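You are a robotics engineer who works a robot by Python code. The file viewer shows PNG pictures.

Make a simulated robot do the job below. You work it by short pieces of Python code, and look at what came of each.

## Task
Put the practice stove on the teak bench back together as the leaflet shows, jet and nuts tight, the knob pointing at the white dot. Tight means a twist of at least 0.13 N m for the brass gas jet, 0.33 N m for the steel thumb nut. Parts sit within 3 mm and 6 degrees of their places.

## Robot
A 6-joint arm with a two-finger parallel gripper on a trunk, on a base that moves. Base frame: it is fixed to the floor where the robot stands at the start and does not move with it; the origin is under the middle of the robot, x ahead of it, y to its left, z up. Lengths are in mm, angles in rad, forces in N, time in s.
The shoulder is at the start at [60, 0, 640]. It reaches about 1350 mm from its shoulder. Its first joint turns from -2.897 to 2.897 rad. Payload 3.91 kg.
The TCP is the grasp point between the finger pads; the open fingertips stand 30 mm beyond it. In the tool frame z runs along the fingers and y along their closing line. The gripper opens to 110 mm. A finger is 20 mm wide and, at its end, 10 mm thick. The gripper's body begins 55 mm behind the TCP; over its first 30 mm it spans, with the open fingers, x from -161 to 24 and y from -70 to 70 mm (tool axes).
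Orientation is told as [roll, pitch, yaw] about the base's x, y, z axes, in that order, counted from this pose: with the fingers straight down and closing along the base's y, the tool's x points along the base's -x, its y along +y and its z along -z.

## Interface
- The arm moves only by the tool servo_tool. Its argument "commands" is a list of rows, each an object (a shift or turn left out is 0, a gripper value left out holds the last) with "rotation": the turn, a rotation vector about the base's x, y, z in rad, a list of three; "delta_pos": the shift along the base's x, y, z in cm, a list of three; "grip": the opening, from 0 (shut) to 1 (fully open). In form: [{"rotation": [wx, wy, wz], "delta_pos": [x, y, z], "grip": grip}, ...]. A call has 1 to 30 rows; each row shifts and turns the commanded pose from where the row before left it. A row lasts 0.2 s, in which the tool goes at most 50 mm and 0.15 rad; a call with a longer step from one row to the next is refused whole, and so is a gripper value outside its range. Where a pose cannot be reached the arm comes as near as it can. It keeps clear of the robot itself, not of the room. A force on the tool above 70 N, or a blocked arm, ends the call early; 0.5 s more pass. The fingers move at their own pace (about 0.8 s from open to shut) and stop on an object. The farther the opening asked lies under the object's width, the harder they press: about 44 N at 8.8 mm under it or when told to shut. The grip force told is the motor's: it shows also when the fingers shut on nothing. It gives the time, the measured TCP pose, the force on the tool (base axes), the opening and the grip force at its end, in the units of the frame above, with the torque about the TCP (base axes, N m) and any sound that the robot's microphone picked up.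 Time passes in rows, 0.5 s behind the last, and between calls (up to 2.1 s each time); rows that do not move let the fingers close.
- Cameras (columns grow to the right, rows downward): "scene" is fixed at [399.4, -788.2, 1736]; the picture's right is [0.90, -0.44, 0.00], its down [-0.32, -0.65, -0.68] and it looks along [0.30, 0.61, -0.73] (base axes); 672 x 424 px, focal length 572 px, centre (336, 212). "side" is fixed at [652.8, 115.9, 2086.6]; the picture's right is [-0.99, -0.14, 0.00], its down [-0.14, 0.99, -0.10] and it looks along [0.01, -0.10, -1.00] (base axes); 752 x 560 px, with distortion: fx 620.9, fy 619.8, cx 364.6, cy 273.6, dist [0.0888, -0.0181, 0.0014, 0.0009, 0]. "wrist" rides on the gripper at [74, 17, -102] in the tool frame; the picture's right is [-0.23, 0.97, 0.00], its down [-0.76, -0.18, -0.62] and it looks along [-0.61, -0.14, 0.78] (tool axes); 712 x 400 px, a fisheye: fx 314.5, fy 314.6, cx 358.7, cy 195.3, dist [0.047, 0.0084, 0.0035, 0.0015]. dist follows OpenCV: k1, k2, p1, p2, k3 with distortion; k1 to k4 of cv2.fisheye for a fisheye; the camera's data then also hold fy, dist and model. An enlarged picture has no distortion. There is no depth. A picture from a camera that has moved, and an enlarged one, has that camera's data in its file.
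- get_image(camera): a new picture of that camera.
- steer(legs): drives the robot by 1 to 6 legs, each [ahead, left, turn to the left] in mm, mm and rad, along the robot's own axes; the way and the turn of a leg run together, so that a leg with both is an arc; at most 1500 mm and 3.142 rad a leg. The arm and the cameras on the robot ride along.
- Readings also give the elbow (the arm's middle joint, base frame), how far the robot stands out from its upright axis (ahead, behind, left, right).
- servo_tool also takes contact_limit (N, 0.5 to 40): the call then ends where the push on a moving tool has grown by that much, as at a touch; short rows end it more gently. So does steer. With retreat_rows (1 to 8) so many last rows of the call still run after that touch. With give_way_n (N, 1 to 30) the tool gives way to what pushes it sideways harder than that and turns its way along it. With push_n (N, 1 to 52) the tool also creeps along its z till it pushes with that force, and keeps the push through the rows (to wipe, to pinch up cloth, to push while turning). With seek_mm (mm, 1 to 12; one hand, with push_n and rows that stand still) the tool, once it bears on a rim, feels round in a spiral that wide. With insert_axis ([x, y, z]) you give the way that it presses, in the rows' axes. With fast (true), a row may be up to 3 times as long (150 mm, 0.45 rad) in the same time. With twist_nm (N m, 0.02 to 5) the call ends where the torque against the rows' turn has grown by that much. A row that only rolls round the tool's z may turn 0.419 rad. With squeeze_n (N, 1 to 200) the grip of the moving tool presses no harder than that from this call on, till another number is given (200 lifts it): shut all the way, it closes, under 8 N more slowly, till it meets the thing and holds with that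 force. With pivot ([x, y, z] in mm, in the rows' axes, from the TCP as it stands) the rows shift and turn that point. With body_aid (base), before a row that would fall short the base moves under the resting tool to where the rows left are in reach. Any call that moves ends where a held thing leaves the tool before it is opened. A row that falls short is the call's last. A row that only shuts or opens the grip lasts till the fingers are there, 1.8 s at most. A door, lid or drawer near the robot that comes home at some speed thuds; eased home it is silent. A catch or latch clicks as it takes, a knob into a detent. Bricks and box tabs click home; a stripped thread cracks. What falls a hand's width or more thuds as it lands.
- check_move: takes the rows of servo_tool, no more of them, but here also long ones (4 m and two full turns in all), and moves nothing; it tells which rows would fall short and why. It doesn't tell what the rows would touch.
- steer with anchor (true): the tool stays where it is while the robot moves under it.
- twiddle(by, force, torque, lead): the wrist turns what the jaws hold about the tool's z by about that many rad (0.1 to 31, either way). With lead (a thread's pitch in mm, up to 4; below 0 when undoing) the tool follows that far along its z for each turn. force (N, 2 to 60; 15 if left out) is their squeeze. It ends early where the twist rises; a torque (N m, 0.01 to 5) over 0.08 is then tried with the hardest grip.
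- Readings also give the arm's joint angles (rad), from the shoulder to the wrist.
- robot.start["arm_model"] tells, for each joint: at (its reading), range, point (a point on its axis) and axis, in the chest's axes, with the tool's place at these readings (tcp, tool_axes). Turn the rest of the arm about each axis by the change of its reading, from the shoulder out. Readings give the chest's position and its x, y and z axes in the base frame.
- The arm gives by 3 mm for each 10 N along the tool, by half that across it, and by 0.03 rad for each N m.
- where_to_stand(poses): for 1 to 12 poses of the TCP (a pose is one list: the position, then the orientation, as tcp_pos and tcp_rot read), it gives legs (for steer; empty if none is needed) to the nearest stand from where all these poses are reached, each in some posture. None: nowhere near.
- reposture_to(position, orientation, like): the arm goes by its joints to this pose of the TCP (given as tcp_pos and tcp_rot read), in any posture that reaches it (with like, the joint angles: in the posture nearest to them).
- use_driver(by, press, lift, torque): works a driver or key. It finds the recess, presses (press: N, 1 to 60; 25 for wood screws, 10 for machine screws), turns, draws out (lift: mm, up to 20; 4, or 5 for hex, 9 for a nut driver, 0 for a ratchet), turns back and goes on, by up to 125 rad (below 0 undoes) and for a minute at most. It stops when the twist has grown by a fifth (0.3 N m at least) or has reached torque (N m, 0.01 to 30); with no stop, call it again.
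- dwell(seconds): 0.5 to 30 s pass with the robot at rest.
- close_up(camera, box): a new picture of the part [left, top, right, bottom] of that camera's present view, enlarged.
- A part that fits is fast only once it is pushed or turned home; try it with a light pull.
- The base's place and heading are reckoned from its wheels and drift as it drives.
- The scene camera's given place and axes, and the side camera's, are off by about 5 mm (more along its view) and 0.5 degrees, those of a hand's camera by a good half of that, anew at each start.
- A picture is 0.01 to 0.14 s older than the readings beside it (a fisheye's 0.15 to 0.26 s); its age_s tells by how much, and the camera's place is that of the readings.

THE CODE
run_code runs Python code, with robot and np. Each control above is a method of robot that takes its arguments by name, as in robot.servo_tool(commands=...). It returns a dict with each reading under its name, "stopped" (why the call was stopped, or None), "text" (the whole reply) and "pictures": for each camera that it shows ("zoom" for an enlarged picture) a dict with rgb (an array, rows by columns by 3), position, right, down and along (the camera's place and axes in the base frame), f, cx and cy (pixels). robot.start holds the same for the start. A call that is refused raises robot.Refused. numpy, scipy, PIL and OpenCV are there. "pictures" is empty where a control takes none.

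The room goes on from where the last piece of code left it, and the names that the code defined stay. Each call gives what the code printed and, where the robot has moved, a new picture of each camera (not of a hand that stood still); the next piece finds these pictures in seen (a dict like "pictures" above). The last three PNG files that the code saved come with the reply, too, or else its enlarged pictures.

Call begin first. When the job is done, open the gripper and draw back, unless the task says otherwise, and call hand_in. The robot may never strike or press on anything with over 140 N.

Request:
begin()

```text
The code runs in /workdir/runs/start0.
clock: 0.0
tcp_pos: [303.6, -511.6, 1169.3]
tcp_rot: [0.002, 0.003, 0.0]
force: [0.9, -0.3, -0.2]
moment: [0.0, 0.01, -0.01]
width: 109.8
gripper_force: 0.0
joint angles: [1.129, -0.023, 0.0, 1.415, 0.0, 1.749, -1.129]
elbow: [72.0, -30.6, 1234.5]
robot x, y, heading: [3.4, 0.7, -0.003]
stands out: [466.0, 305.0, 305.0, 581.0]
chest position: [61.2, -1.7, 639.0]
chest axes: [[1.0, 0.0, -0.0018], [0.0, 1.0, 0.0017], [0.0018, -0.0017, 1.0]]
at 0 s; pictures: scene, wrist, side
```

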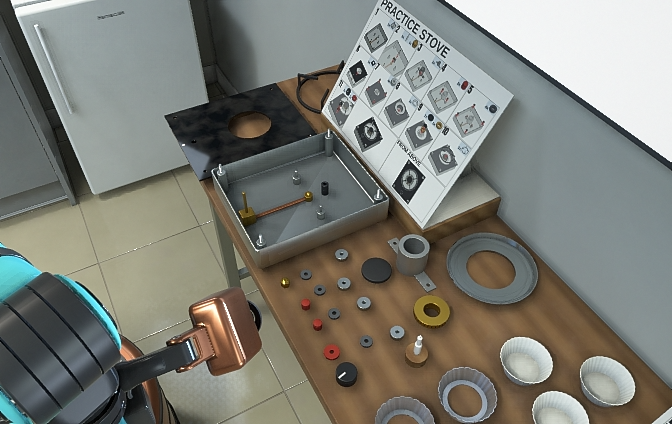

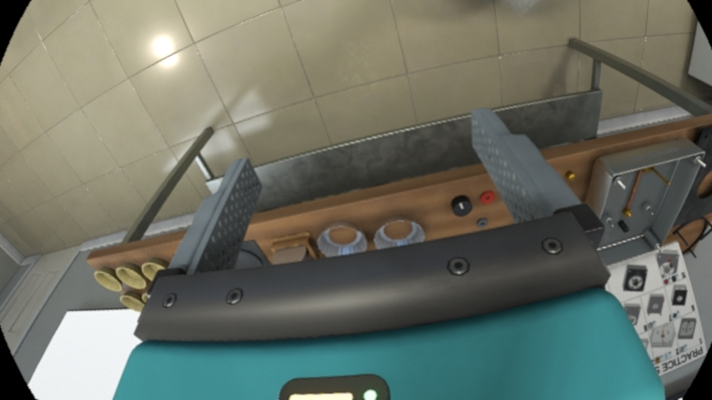

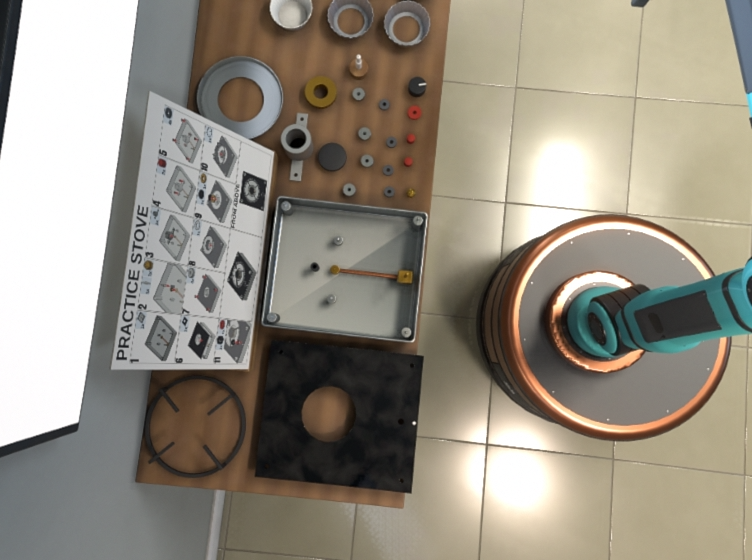

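```python
from PIL import Image
import cv2, json
def save(p,name,scale=1):
    im=Image.fromarray(p['rgb'].astype(np.uint8))
    if scale!=1: im=im.resize((int(im.width*scale),int(im.height*scale)),Image.LANCZOS)
    im.save(name)
print(robot.start.keys())
print(robot.start['arm_model'])
r=robot.close_up(camera='scene',box=[320,0,520,230])
print(r['text']); p=r['pictures']['zoom']; print({k:(v if k!='rgb' else v.shape) for k,v in p.items()})
save(p,'a.png')
r=robot.close_up(camera='side',box=[105,85,285,375])
p=r['pictures']['zoom'];print(p['rgb'].shape)
Image.fromarray(p['rgb']).rotate(-90,expand=True).save('b.png')
```

```text
dict_keys(['stopped', 'text', 'clock', 'tcp_pos', 'tcp_rot', 'force', 'moment', 'width', 'gripper_force', 'joint angles', 'elbow', 'robot x, y, heading', 'stands out', 'chest position', 'chest axes', 'pictures', 'arm_model'])
{'at': [1.12923, -0.02269, 0.0, 1.41511, 0.00035, 1.74812, -1.12923], 'range': [[-2.86234, 2.86234], [-1.46608, 2.05949], [0.0, 0.0], [0.03491, 2.56563], [-2.86234, 2.86234], [-2.00713, 2.00713], [-3.00197, 3.00197]], 'point': [[-0.9, 0.8, -149.4], [-1.1, 1.1, 0.6], [-3.2, 5.1, 178.4], [11.8, -27.5, 594.4], [81.8, -175.7, 671.4], [238.2, -506.7, 738.2], [238.4, -506.9, 668.2]], 'axis': [[0.0018, -0.0017, -1.0], [0.9041, 0.4273, 0.0009], [0.0, 0.0, 0.0], [0.9041, 0.4273, 0.0009], [0.4202, -0.8894, 0.1797], [0.9041, 0.4274, 0.0012], [0.0025, -0.0025, -1.0]], 'slides': [False, False, False, False, False, False, False], 'tcp': [238.7, -507.2, 533.2], 'tool_axes': [[-1.0, 0.0001, -0.0025], [0.0001, 1.0, -0.0025], [0.0025, -0.0025, -1.0]]}
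1.84 times; it has an f, cx and cy of its own
{'position': array([ 399.4, -788.2, 1736. ]), 'right': array([ 0.8964, -0.4433,  0.    ]), 'down': array([-0.3238, -0.6547, -0.683 ]), 'along': array([ 0.3028,  0.6122, -0.7304]), 'f': 1053.9, 'cx': 181.1, 'cy': 390.8, 'age_s': 0.125, 'rgb': (424, 672, 3)}
(561, 752, 3)
at 0 s; pictures: a.png, b.png
```

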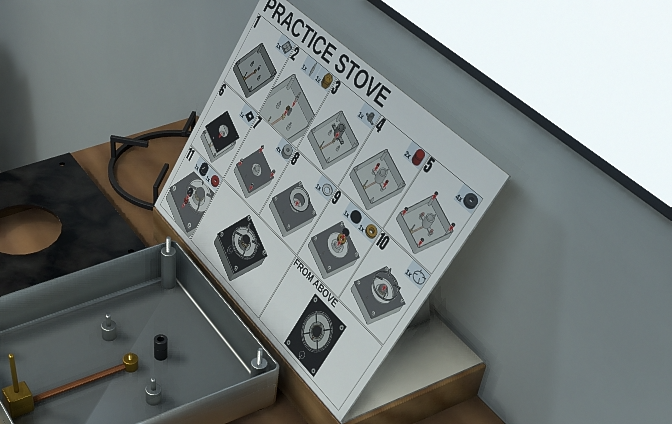

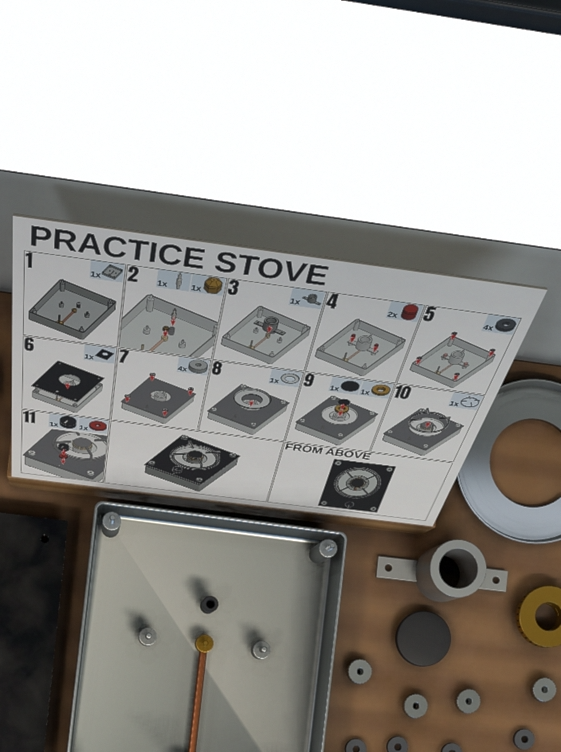

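```python
def zoom(cam,box,name=None,rot=0):
    r=robot.close_up(camera=cam,box=box)
    p=r['pictures']['zoom']
    if name:
        Image.fromarray(p['rgb']).rotate(rot,expand=True).save(name)
    return p
zoom('side',[125,255,215,372],'a.png',-90)
zoom('side',[130,175,225,290],'b.png',-90)
zoom('side',[140,100,235,215],'c.png',-90)
```

```text
at 0 s; pictures: a.png, b.png, c.png
```

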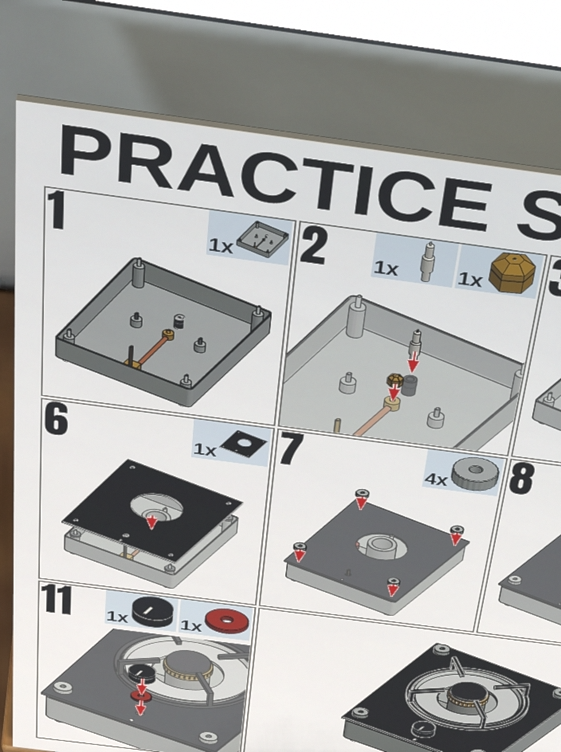

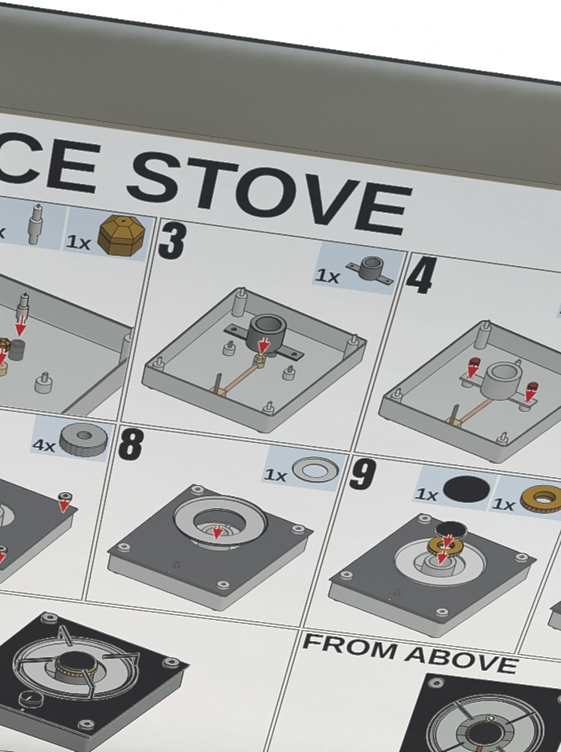

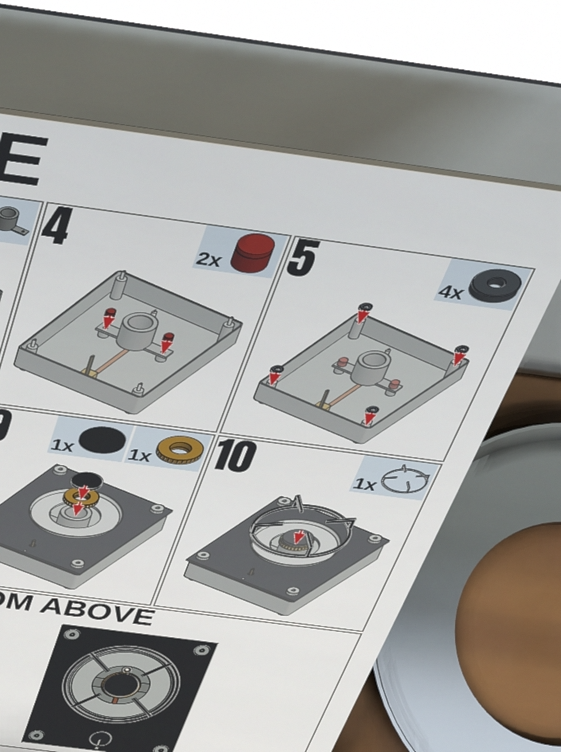

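```python
zoom('side',[205,150,285,240],'a.png',-90)
zoom('side',[200,230,280,325],'b.png',-90)
zoom('side',[270,40,440,210],'c.png',-90)
```

```text
at 0 s; pictures: a.png, b.png, c.png
```

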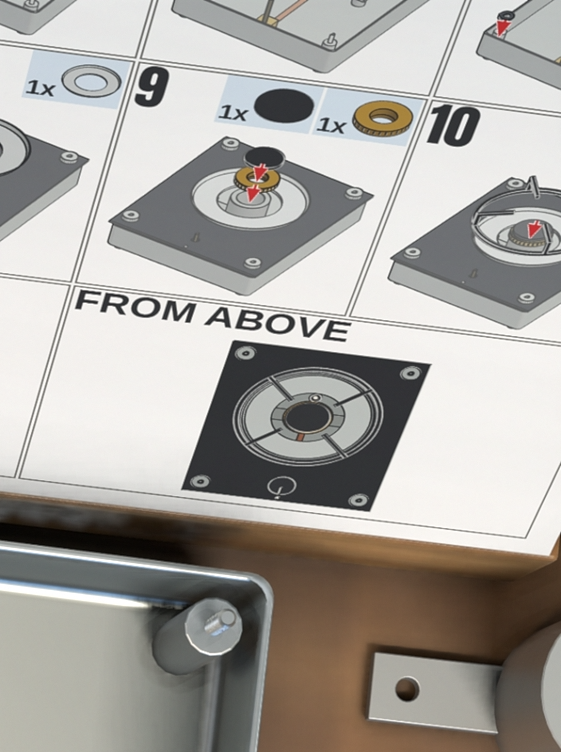

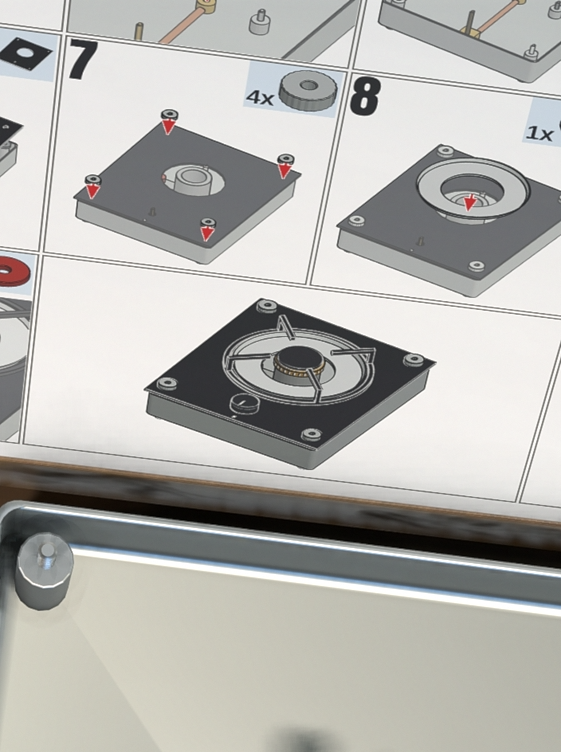

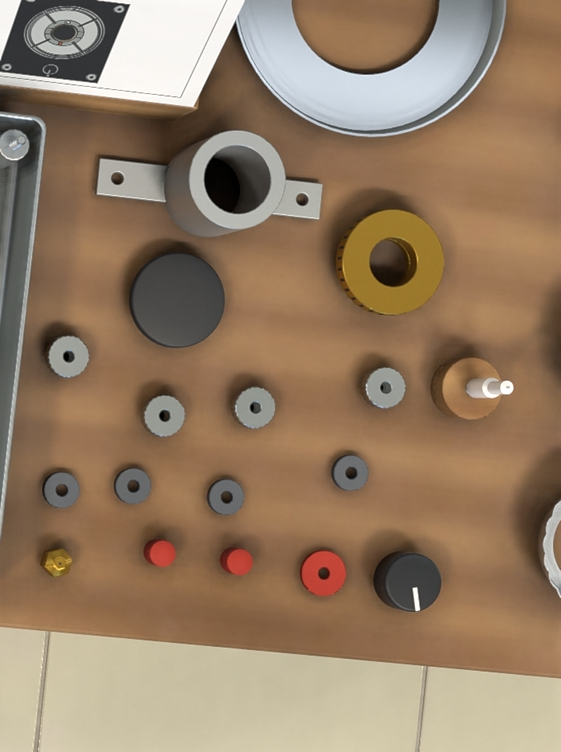

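```python
zoom('scene',[270,240,390,330],'a.png')
zoom('scene',[310,300,450,395],'b.png')
zoom('scene',[200,125,400,270],'c.png')
```

```text
at 0 s; pictures: a.png, b.png, c.png
```

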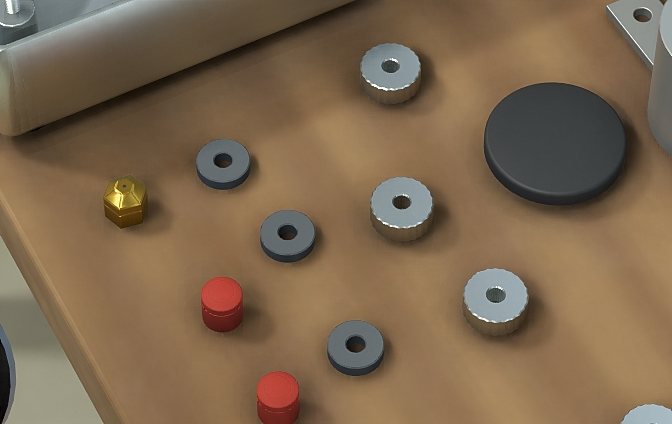

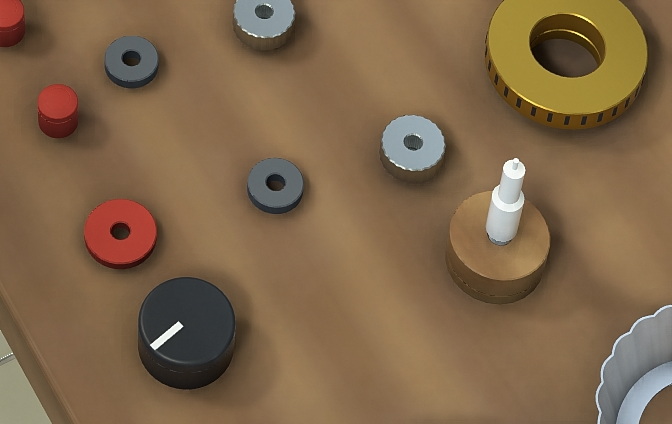

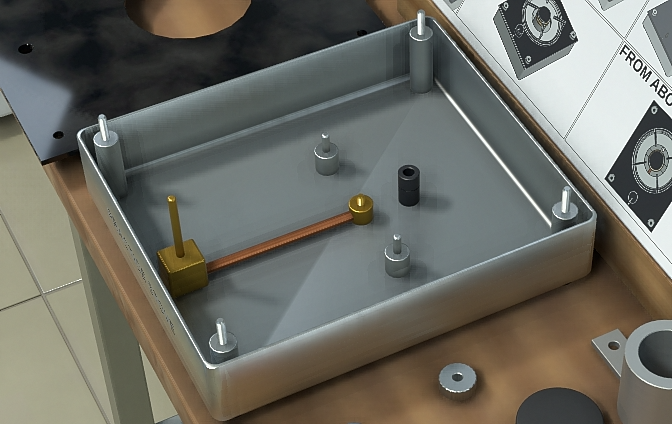

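```python
for k,p in robot.start['pictures'].items():
    print(k,{a:(b if a!='rgb' else b.shape) for a,b in p.items()})
def ray(p,u,v):
    fy=p.get('fy',p['f']); d=p.get('dist'); m=p.get('model')
    K=np.array([[p['f'],0,p['cx']],[0,fy,p['cy']],[0,0,1.]])
    pt=np.array([[[u,v]]],float)
    if d is not None and m and 'fish' in str(m):
        x,y=(u-p['cx'])/p['f'],(v-p['cy'])/fy
        td=np.hypot(x,y); t=td
        for i in range(30):
            t=td/(1+d[0]*t**2+d[1]*t**4+d[2]*t**6+d[3]*t**8)
        c=np.array([np.sin(t)*x/max(td,1e-9),np.sin(t)*y/max(td,1e-9),np.cos(t)])
    elif d is not None:
        x,y=cv2.undistortPoints(pt,K,np.array(d,float))[0,0]; c=np.array([x,y,1])
    else:
        c=np.array([(u-p['cx'])/p['f'],(v-p['cy'])/fy,1])
    w=c[0]*np.array(p['right'])+c[1]*np.array(p['down'])+c[2]*np.array(p['along'])
    return np.array(p['position'],float),w/np.linalg.norm(w)
def proj(p,X):
    X=np.atleast_2d(np.array(X,float))-np.array(p['position'])
    c=np.stack([X@np.array(p['right']),X@np.array(p['down']),X@np.array(p['along'])],1)
    fy=p.get('fy',p['f']); d=p.get('dist'); m=p.get('model')
    if d is not None and m and 'fish' in str(m):
        r=np.hypot(c[:,0],c[:,1]); t=np.arctan2(r,c[:,2]); td=t*(1+d[0]*t**2+d[1]*t**4+d[2]*t**6+d[3]*t**8)
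        x=c[:,0]/np.maximum(r,1e-9)*td; y=c[:,1]/np.maximum(r,1e-9)*td
    else:
        x=c[:,0]/c[:,2]; y=c[:,1]/c[:,2]
        if d is not None:
            r2=x*x+y*y; k=1+d[0]*r2+d[1]*r2**2+d[4]*r2**3
            x,y=x*k+2*d[2]*x*y+d[3]*(r2+2*x*x), y*k+d[2]*(r2+2*y*y)+2*d[3]*x*y
    return np.stack([p['f']*x+p['cx'],fy*y+p['cy']],1).squeeze()
def onz(p,u,v,z):
    o,d=ray(p,u,v); return o+d*(z-o[2])/d[2]
def tri(obs):
    A=np.zeros((3,3));b=np.zeros(3);rs=[ray(*o) for o in obs]
    for o,d in rs:
        M=np.eye(3)-np.outer(d,d);A+=M;b+=M@o
    X=np.linalg.solve(A,b)
    return X,[float(np.linalg.norm(np.cross(X-o,d))) for o,d in rs]
np.set_printoptions(precision=2,suppress=True,linewidth=150)
S=robot.start['pictures']
pts={'jet':((285,282),(411.5,191.5)),'knob':((346.5,372),(417,86)),'redw':((332,351),(414.5,112.5)),'crown':((432,309),(320.5,91)),'cap':((376,269),(331.5,157)),'nut1':((342,254),(349,189.5)),'platehole':((249,125),(328,414))}
for k,(a,b) in pts.items(): print(k,tri([(S['scene'],*a),(S['side'],*b)]))
zoom('side',[255,190,435,350],'a.png',-90)
zoom('side',[135,330,435,510],'b.png',-90)
zoom('scene',[380,215,550,340],'c.png')
```

```text
scene {'position': array([ 399.4, -788.2, 1736. ]), 'right': array([ 0.8964, -0.4433,  0.    ]), 'down': array([-0.3238, -0.6547, -0.683 ]), 'along': array([ 0.3028,  0.6122, -0.7304]), 'f': 571.7, 'cx': 336.0, 'cy': 212.0, 'age_s': 0.125, 'rgb': (424, 672, 3)}
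wrist {'position': array([ 228.2, -495.1, 1270.9]), 'right': array([0.2275, 0.9738, 0.0014]), 'down': array([ 0.7619, -0.1788,  0.6225]), 'along': array([ 0.6064, -0.1405, -0.7826]), 'f': 314.5, 'cx': 358.7, 'cy': 195.3, 'fy': 314.6, 'dist': array([0.047 , 0.0084, 0.0035, 0.0015]), 'model': 'fisheye', 'age_s': 0.218, 'rgb': (400, 712, 3)}
side {'position': array([ 652.8,  115.9, 2086.6]), 'right': array([-0.9906, -0.1368,  0.    ]), 'down': array([-0.1361,  0.9859, -0.0972]), 'along': array([ 0.0133, -0.0963, -0.9953]), 'f': 620.9, 'cx': 364.6, 'cy': 273.6, 'fy': 619.8, 'dist': array([ 0.0888, -0.0181,  0.0014,  0.0009,  0.    ]), 'model': 'radial', 'age_s': 0.105, 'rgb': (560, 752, 3)}
jet (array([ 597.04, -177.96,  866.19]), [1.9645148209755536, 1.9645148209758283])
knob (array([ 615.57, -392.72,  869.32]), [1.1676970708679257, 1.1676970708678067])
redw (array([ 613.31, -342.09,  858.8 ]), [0.8078024090146311, 0.8078024090145667])
crown (array([ 806.11, -354.04,  874.41]), [1.0895740701782706, 1.0895740701786016])
cap (array([ 765.14, -225.9 ,  864.98]), [2.232766108329249, 2.2327661083293])
nut1 (array([ 721.98, -165.12,  866.26]), [1.2334868491043176, 1.2334868491041784])
platehole (array([697.61, 275.59, 880.07]), [3.68117238396721, 3.681172383967036])
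at 0 s; pictures: a.png, b.png, c.png
```

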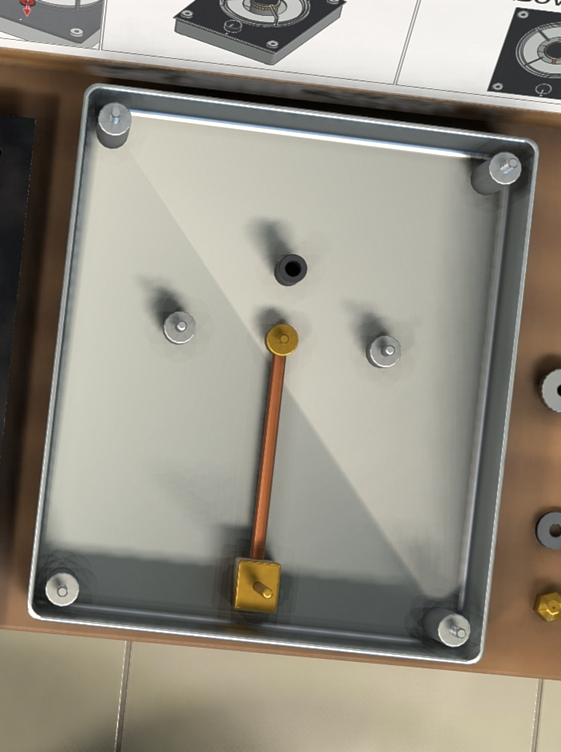

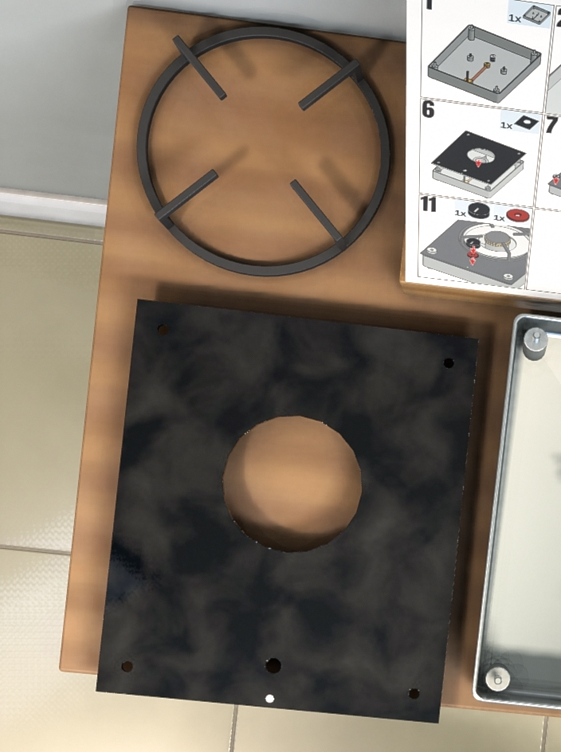

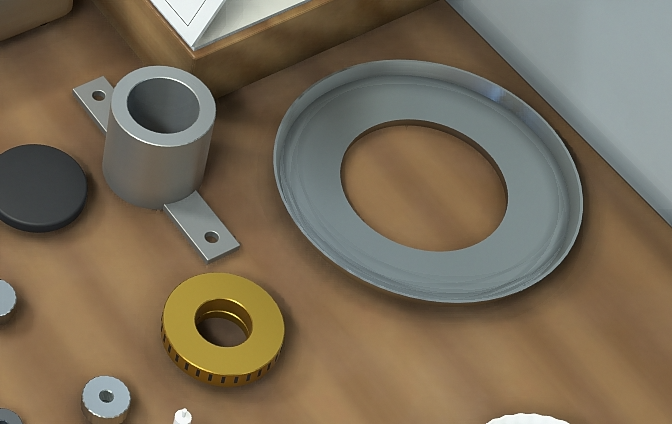

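```python
zoom('scene',[155,75,335,190],'a.png')
zoom('scene',[270,55,370,130],'b.png')
zoom('scene',[150,105,260,200],'c.png')
```

```text
at 0 s; pictures: a.png, b.png, c.png
```

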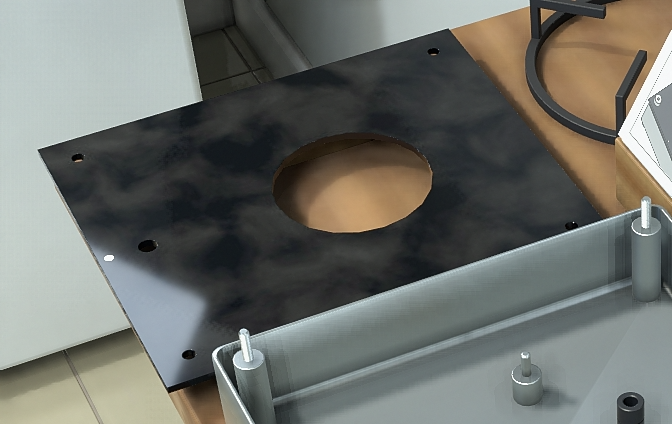

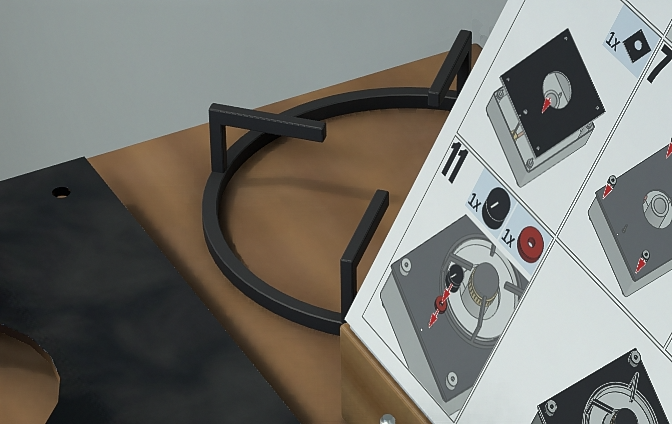

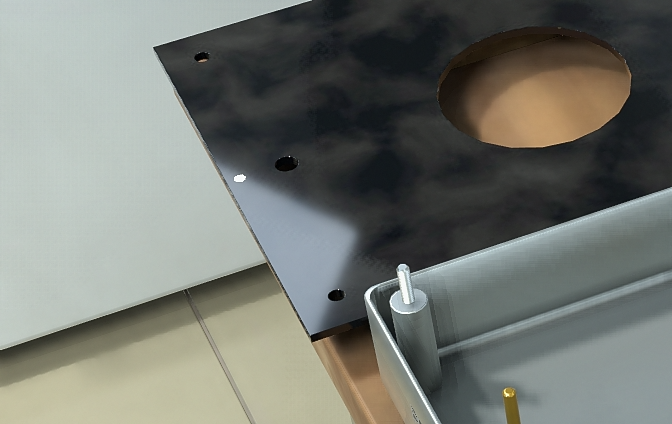

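```python
import time, pickle
def zoom_at(cam,X,name=None,mag=6,base=None):
    p=base or (S[cam])
    u,v=proj(p,X); H,W=p['rgb'].shape[:2]
    w,h=W/mag/2,H/mag/2
    u=min(max(u,w),W-w); v=min(max(v,h),H-h)
    return zoom(cam,[int(round(u-w)),int(round(v-h)),int(round(u+w)),int(round(v+h))],name)
t=time.time()
Z0={}
for nm,X in {'A':[640,-210,862],'B':[660,-350,862],'C':[800,-280,880],'D':[780,0,880],'E':[620,-70,900],'F':[620,100,900],'G':[850,-60,900],'H':[850,120,900],'I':[960,-360,865],'J':[600,300,880],'K':[790,300,880],'L':[960,360,870]}.items():
    for cam in ('scene','side'):
        Z0[nm,cam]=zoom_at(cam,X)
print(time.time()-t)
pickle.dump(Z0,open('Z0.pkl','wb'))
def tile(ims,name,cols=2):
    ims=[Image.fromarray(i) if isinstance(i,np.ndarray) else i for i in ims]
    w=max(i.width for i in ims);h=max(i.height for i in ims)
    rows=(len(ims)+cols-1)//cols
    T=Image.new('RGB',(w*cols,h*rows))
    for k,i in enumerate(ims): T.paste(i,((k%cols)*w,(k//cols)*h))
    T.save(name)
for n,f in zip('DEH','abc'): tile([Z0[n,'side']['rgb'],Z0[n,'scene']['rgb']],f+'.png')
```

```text
13.84408450126648
at 0 s; pictures: a.png, b.png, c.png
```

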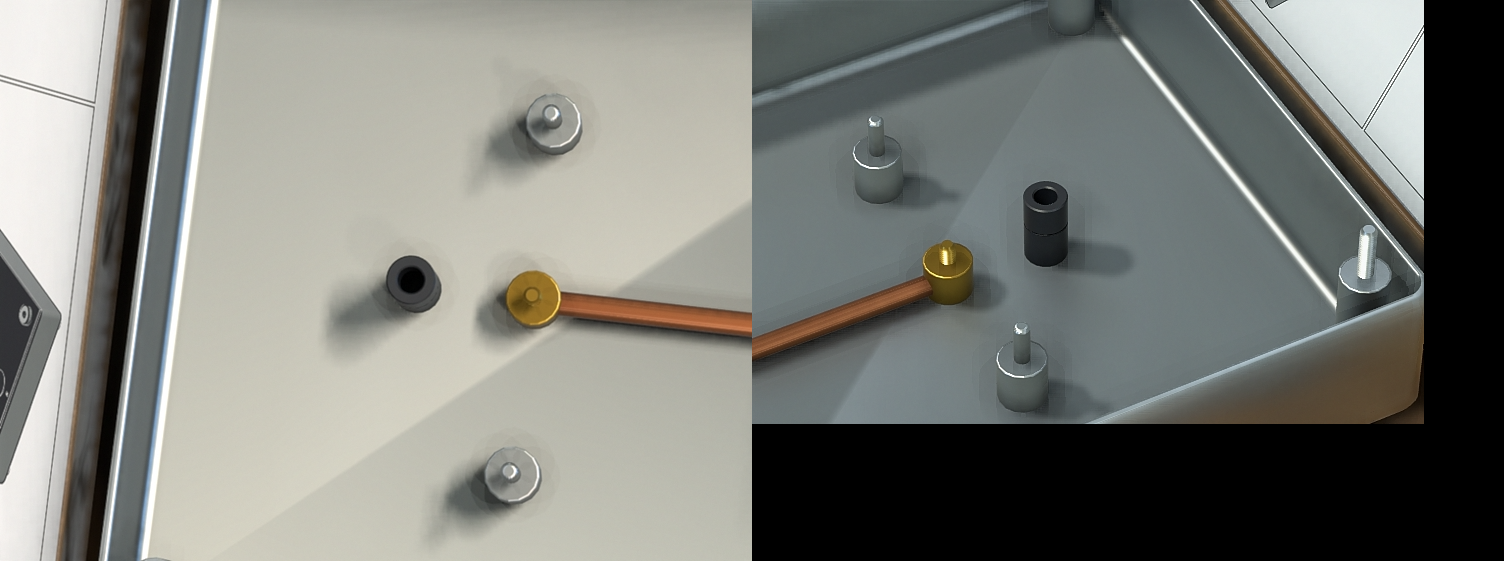

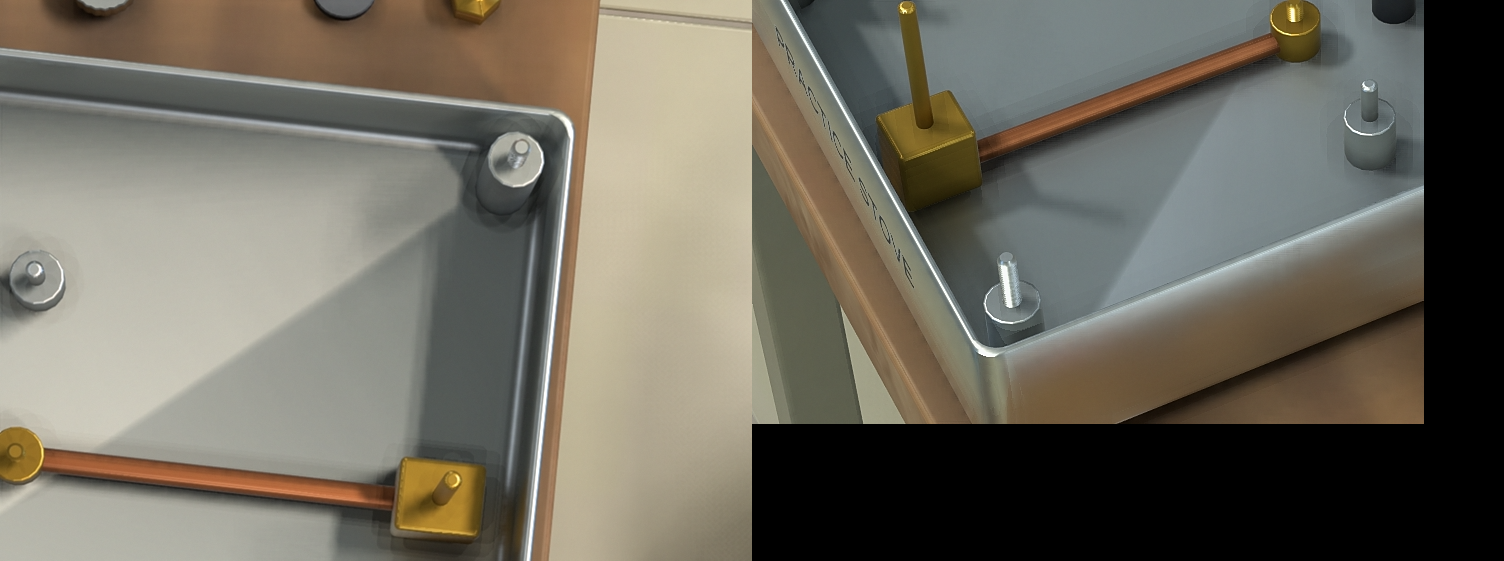

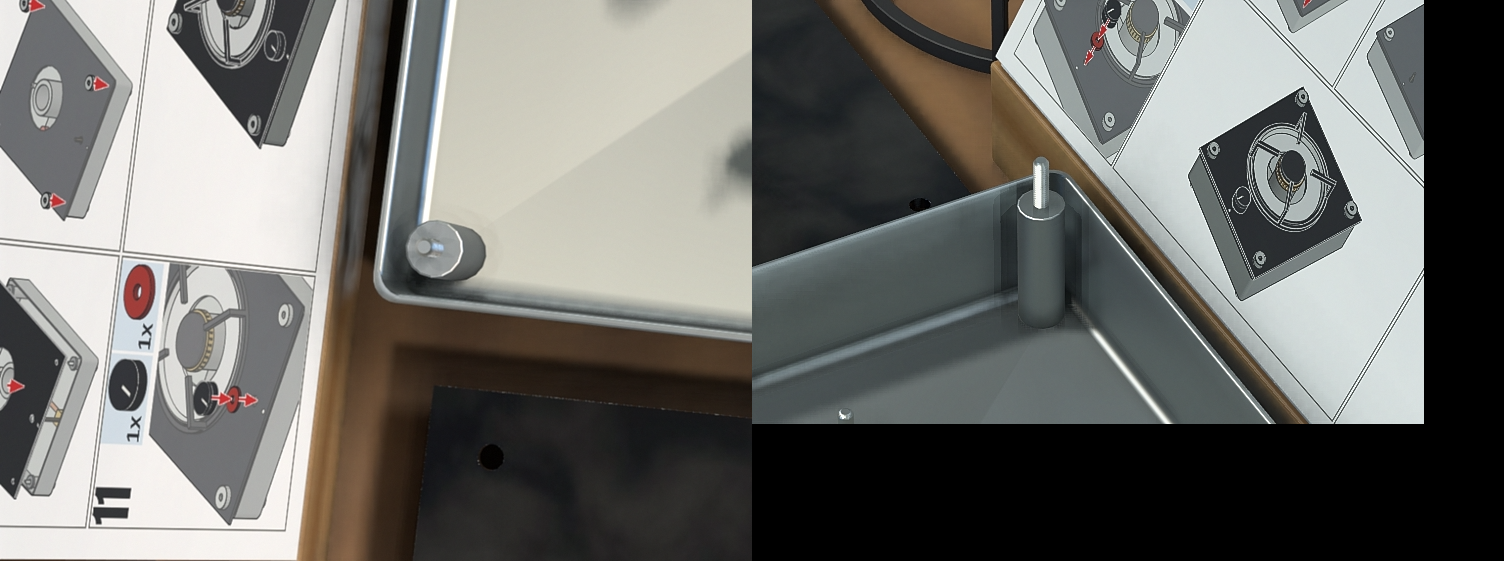

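```python
for n,f in zip('ABC','abc'): tile([Z0[n,'side']['rgb'],Z0[n,'scene']['rgb']],f+'.png')
def T2(n,a,b): 
    X,e=tri([(Z0[n,'side'],*a),(Z0[n,'scene'],b[0]-752,b[1])]); return X,round(e[0],2)
F={'studR':('D',(552,114),(1021,328)),'studL':('D',(510,471),(876,121)),'jetstud':('D',(532,295),(947,244)),'socket':('D',(412,280),(1045,196)),
'postFR':('E',(521,147),(1007,258)),'spindle':('E',(453,479),(907,5)),'postBL':('H',(424,246),(1041,161)),
'studRb':('D',(554,123),(1022,359)),'studLb':('D',(513,475),(878,152)),'jetb':('D',(533,298),(948,260)),'postFRb':('E',(516,159),(1012,302)),'postBLb':('H',(435,249),(1041,205)),'plateBR':('H',(491,457),(920,205))}
for k,v in F.items(): print(k,T2(*v))
```

```text
studR (array([727.67, -58.24, 899.05]), 1.47)
studL (array([724.61,  57.06, 899.91]), 1.54)
jetstud (array([726.19,  -0.57, 888.41]), 1.72)
socket (array([764.76,   0.46, 894.4 ]), 1.55)
postFR (array([ 581.  , -111.34,  940.39]), 1.43)
spindle (array([588.92,  -4.55, 950.69]), 1.52)
postBL (array([828.02, 108.48, 941.53]), 1.82)
studRb (array([727.76, -57.79, 883.17]), 1.32)
studLb (array([724.55,  57.39, 884.34]), 1.41)
jetb (array([726.27,  -0.45, 880.28]), 1.68)
postFRb (array([ 580.67, -111.38,  919.73]), 1.57)
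postBLb (array([827.84, 108.76, 920.55]), 1.71)
plateBR (array([805.66, 171.55, 882.44]), 1.98)
at 0 s; pictures: a.png, b.png, c.png
```

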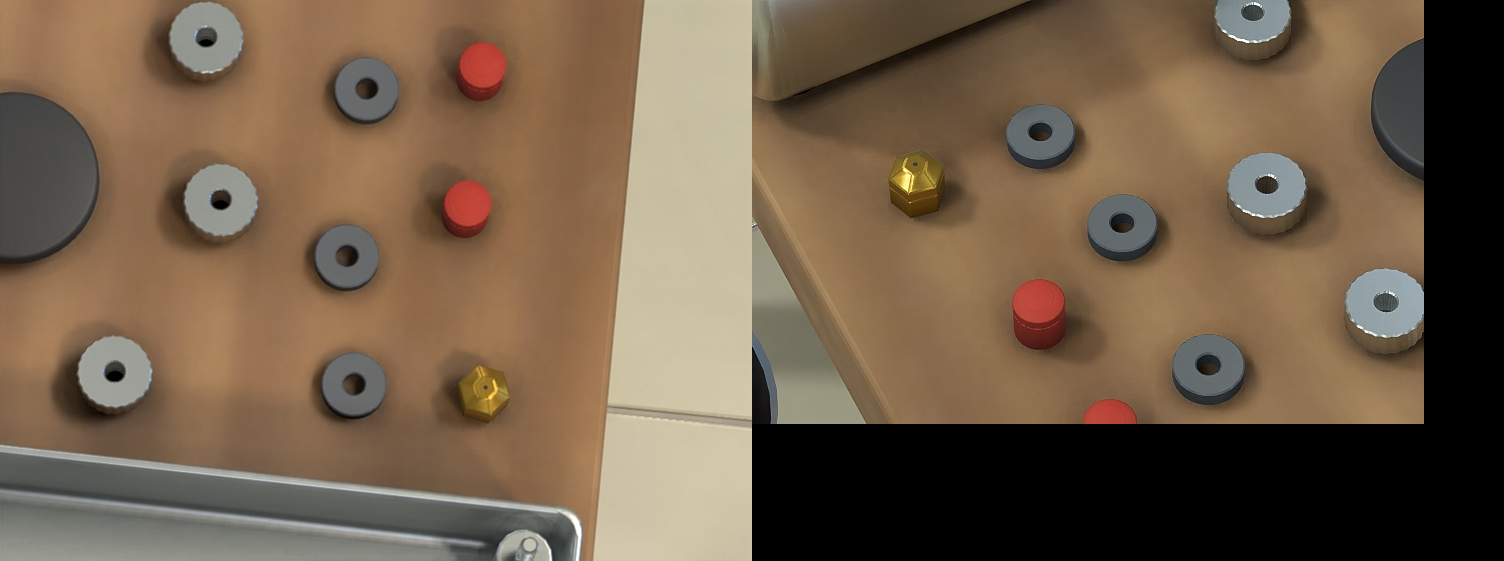

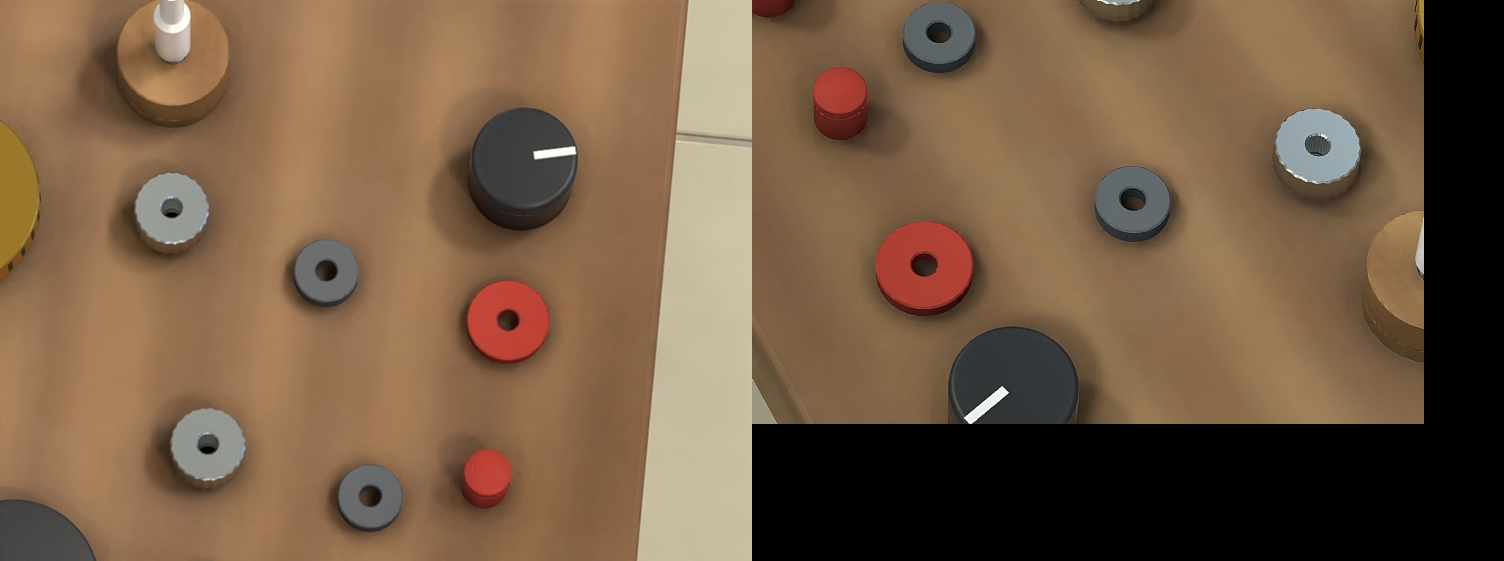

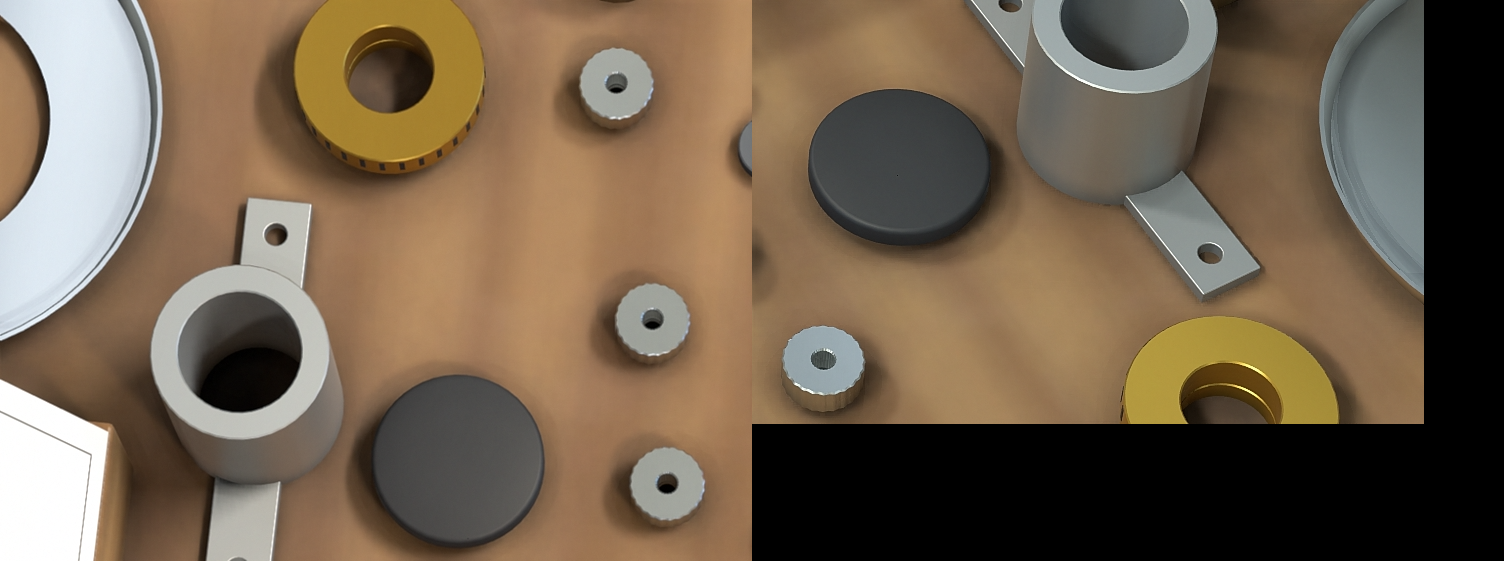

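```python
from scipy.spatial.transform import Rotation as Rot
for k,(a,b) in {'TR':((515,95),(150,93)),'BR':((422,228),(275,152)),'BL':((322,112),(249,370))}.items(): print(k,tri([(S['scene'],*a),(S['side'],*b)]))
F2={'jet':('A',(486,387),(915,164)),'w1':('A',(354,383),(1040,131)),'w2':('A',(347,255),(1122,222)),'w3':('A',(367,89),(1208,365)),'n1':('A',(115,371),(1252,12)),'n2':('A',(220,199),(1267,184)),'n3':('A',(206,36),(1386,301)),'c1':('A',(467,204),(1038,300)),
'c2':('B',(487,472),(840,89)),'w4':('B',(326,270),(1133,199)),'n4':('B',(172,207),(1318,145)),'rw':('B',(508,320),(924,263)),'knob':('B',(525,160),(1013,382)),'wingR':('C',(276,234),(1210,253)),'cuptop':('C',(240,352),(1125,18)),'cap':('C',(459,456),(899,160)),'crown':('C',(389,69),(1231,405))}
for k,v in F2.items(): print(k,T2(*v))
R0=np.diag([-1.,1,-1])
def Rm(rpy): return Rot.from_euler('xyz',rpy).as_matrix()@R0
def Ry_(yaw): return Rm([0,0,yaw])
st=dict(robot.start)
def upd(r):
    global st
    st=r; return r
def pose(r=None):
    r=r or st
    return np.array(r['tcp_pos'],float),Rm(r['tcp_rot'])
def rows_to(dp,dw,step=40,astep=0.12,grip=None):
    n=int(max(1,np.ceil(np.linalg.norm(dp)/step-1e-9),np.ceil(np.linalg.norm(dw)/astep-1e-9)))
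    row={'delta_pos':[float(x) for x in np.array(dp)/n/10],'rotation':[float(x) for x in np.array(dw)/n]}
    if grip is not None: row['grip']=float(grip)
    return [dict(row) for _ in range(n)]
def brief(r=None):
    r=r or st
    print('t',r['clock'],'p',np.array(r['tcp_pos']),'rot',r['tcp_rot'],'F',r['force'],'M',r['moment'],'w',r['width'],'gf',r['gripper_force'],'stop',r['stopped'])
rows=rows_to(np.array([600,-300,1150])-pose()[0],np.zeros(3))
print(robot.check_move(commands=rows)['text'])
r=upd(robot.servo_tool(commands=rows)); print(r['text']); print(r.keys())
```

```text
TR (array([1025.11, -201.75, 1165.65]), [1.328122447070722, 1.3281224470703261])
BR (array([ 871.7 , -208.09,  911.12]), [0.594996693367552, 0.5949966933676064])
BL (array([857.28, 211.15, 908.17]), [0.5676172158391192, 0.5676172158391672])
jet (array([ 597.8 , -175.86,  870.99]), 1.48)
w1 (array([ 641.29, -173.73,  859.91]), 1.65)
w2 (array([ 649.62, -217.06,  859.68]), 1.5)
w3 (array([ 650.71, -275.32,  858.58]), 1.34)
n1 (array([ 721.14, -165.17,  866.85]), 1.57)
n2 (array([ 694.5 , -228.42,  866.36]), 1.48)
n3 (array([ 706.98, -283.47,  866.61]), 1.34)
c1 (array([ 612.07, -237.52,  868.45]), 1.51)
c2 (array([ 613.36, -285.74,  868.56]), 1.29)
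w4 (array([ 676.07, -350.97,  858.67]), 1.23)
n4 (array([ 730.27, -362.78,  865.97]), 1.11)
rw (array([ 612.93, -342.4 ,  858.06]), 1.19)
knob (array([ 615.16, -392.84,  872.05]), 0.89)
wingR (array([ 837.08, -297.55,  858.29]), 1.35)
cuptop (array([ 835.11, -239.51,  911.55]), 1.0)
cap (array([ 764.21, -227.84,  866.5 ]), 1.47)
crown (array([ 806.  , -354.6 ,  871.58]), 1.26)
every row is in reach
clock: 3.7
tcp_pos: [596.6, -297.5, 1151.9]
tcp_rot: [0.002, 0.003, 0.0]
force: [0.0, -0.3, 0.2]
moment: [0.0, 0.01, -0.02]
width: 109.8
gripper_force: 0.0
joint angles: [0.506, 0.052, 0.0, 1.365, 0.002, 1.724, -0.506]
elbow: [126.4, -37.2, 1233.2]
joints allow a turn about the tool's z of: [3.491, -2.443]
robot x, y, heading: [3.4, 0.7, -0.003]
stands out: [760.0, 305.0, 305.0, 367.0]
chest position: [61.6, -1.6, 639.4]
chest axes: [[1.0, 0.0, -0.0029], [0.0, 1.0, 0.0011], [0.0029, -0.0011, 1.0]]
dict_keys(['stopped', 'text', 'clock', 'tcp_pos', 'tcp_rot', 'force', 'moment', 'width', 'gripper_force', 'joint angles', 'elbow', "joints allow a turn about the tool's z of", 'robot x, y, heading', 'stands out', 'chest position', 'chest axes', 'pictures'])
at 4 s; pictures: scene, wrist, side
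```

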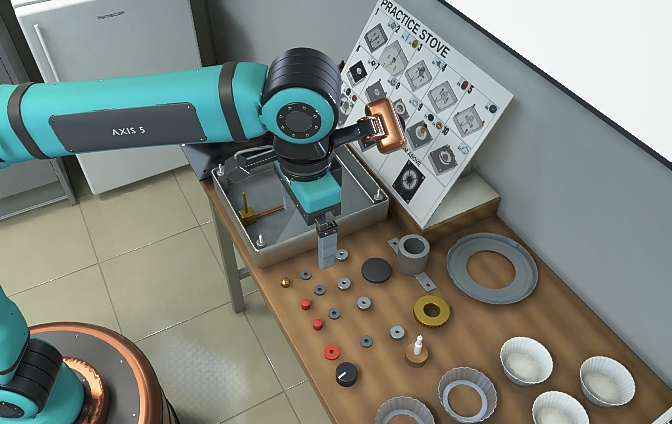

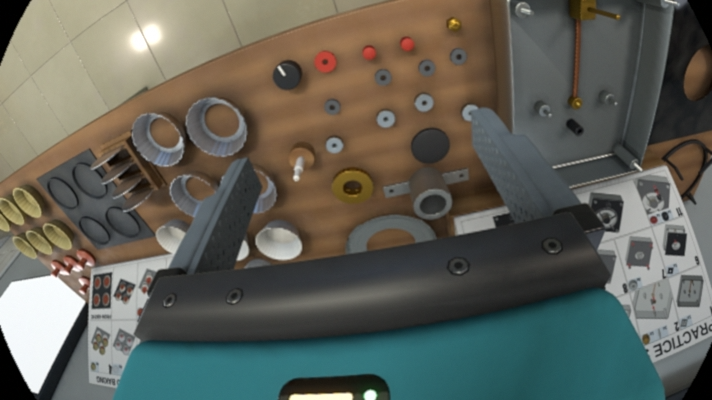

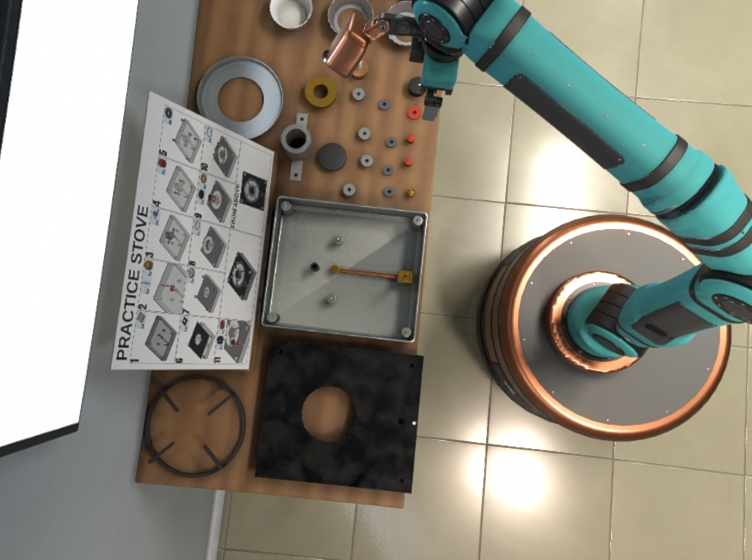

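```python
r=upd(robot.dwell(seconds=0.5)); brief()
r=upd(robot.servo_tool(commands=[{}])); brief()
P=pose()[0]
zoom_at('scene',P+[30,0,50],'a.png',mag=2.5)
zoom_at('side',P+[30,0,50],'b.png',mag=3)
p=zoom('wrist',[230,10,490,230],'c.png'); print({k:(v if k!='rgb' else v.shape) for k,v in p.items()})
```

```text
t 4.2 p [ 597.9 -297.4 1152. ] rot [0.002, 0.003, 0.0] F [0.1, 0.5, 0.4] M [0.01, -0.02, 0.04] w 109.8 gf 0.2 stop None
t 4.4 p [ 597.9 -297.3 1152. ] rot [0.002, 0.003, 0.0] F [0.2, -0.5, -0.2] M [-0.01, 0.0, 0.03] w 109.8 gf 0.1 stop None
{'position': array([ 523.3, -280.9, 1254. ]), 'right': array([0.23, 0.97, 0.  ]), 'down': array([ 0.76, -0.18,  0.62]), 'along': array([ 0.6 , -0.14, -0.78]), 'f': 733.7, 'cx': 351.9, 'cy': 567.2, 'age_s': 0.206, 'rgb': (712, 712, 3)}
at 4 s; pictures: scene, wrist, side, a.png, b.png, c.png
```

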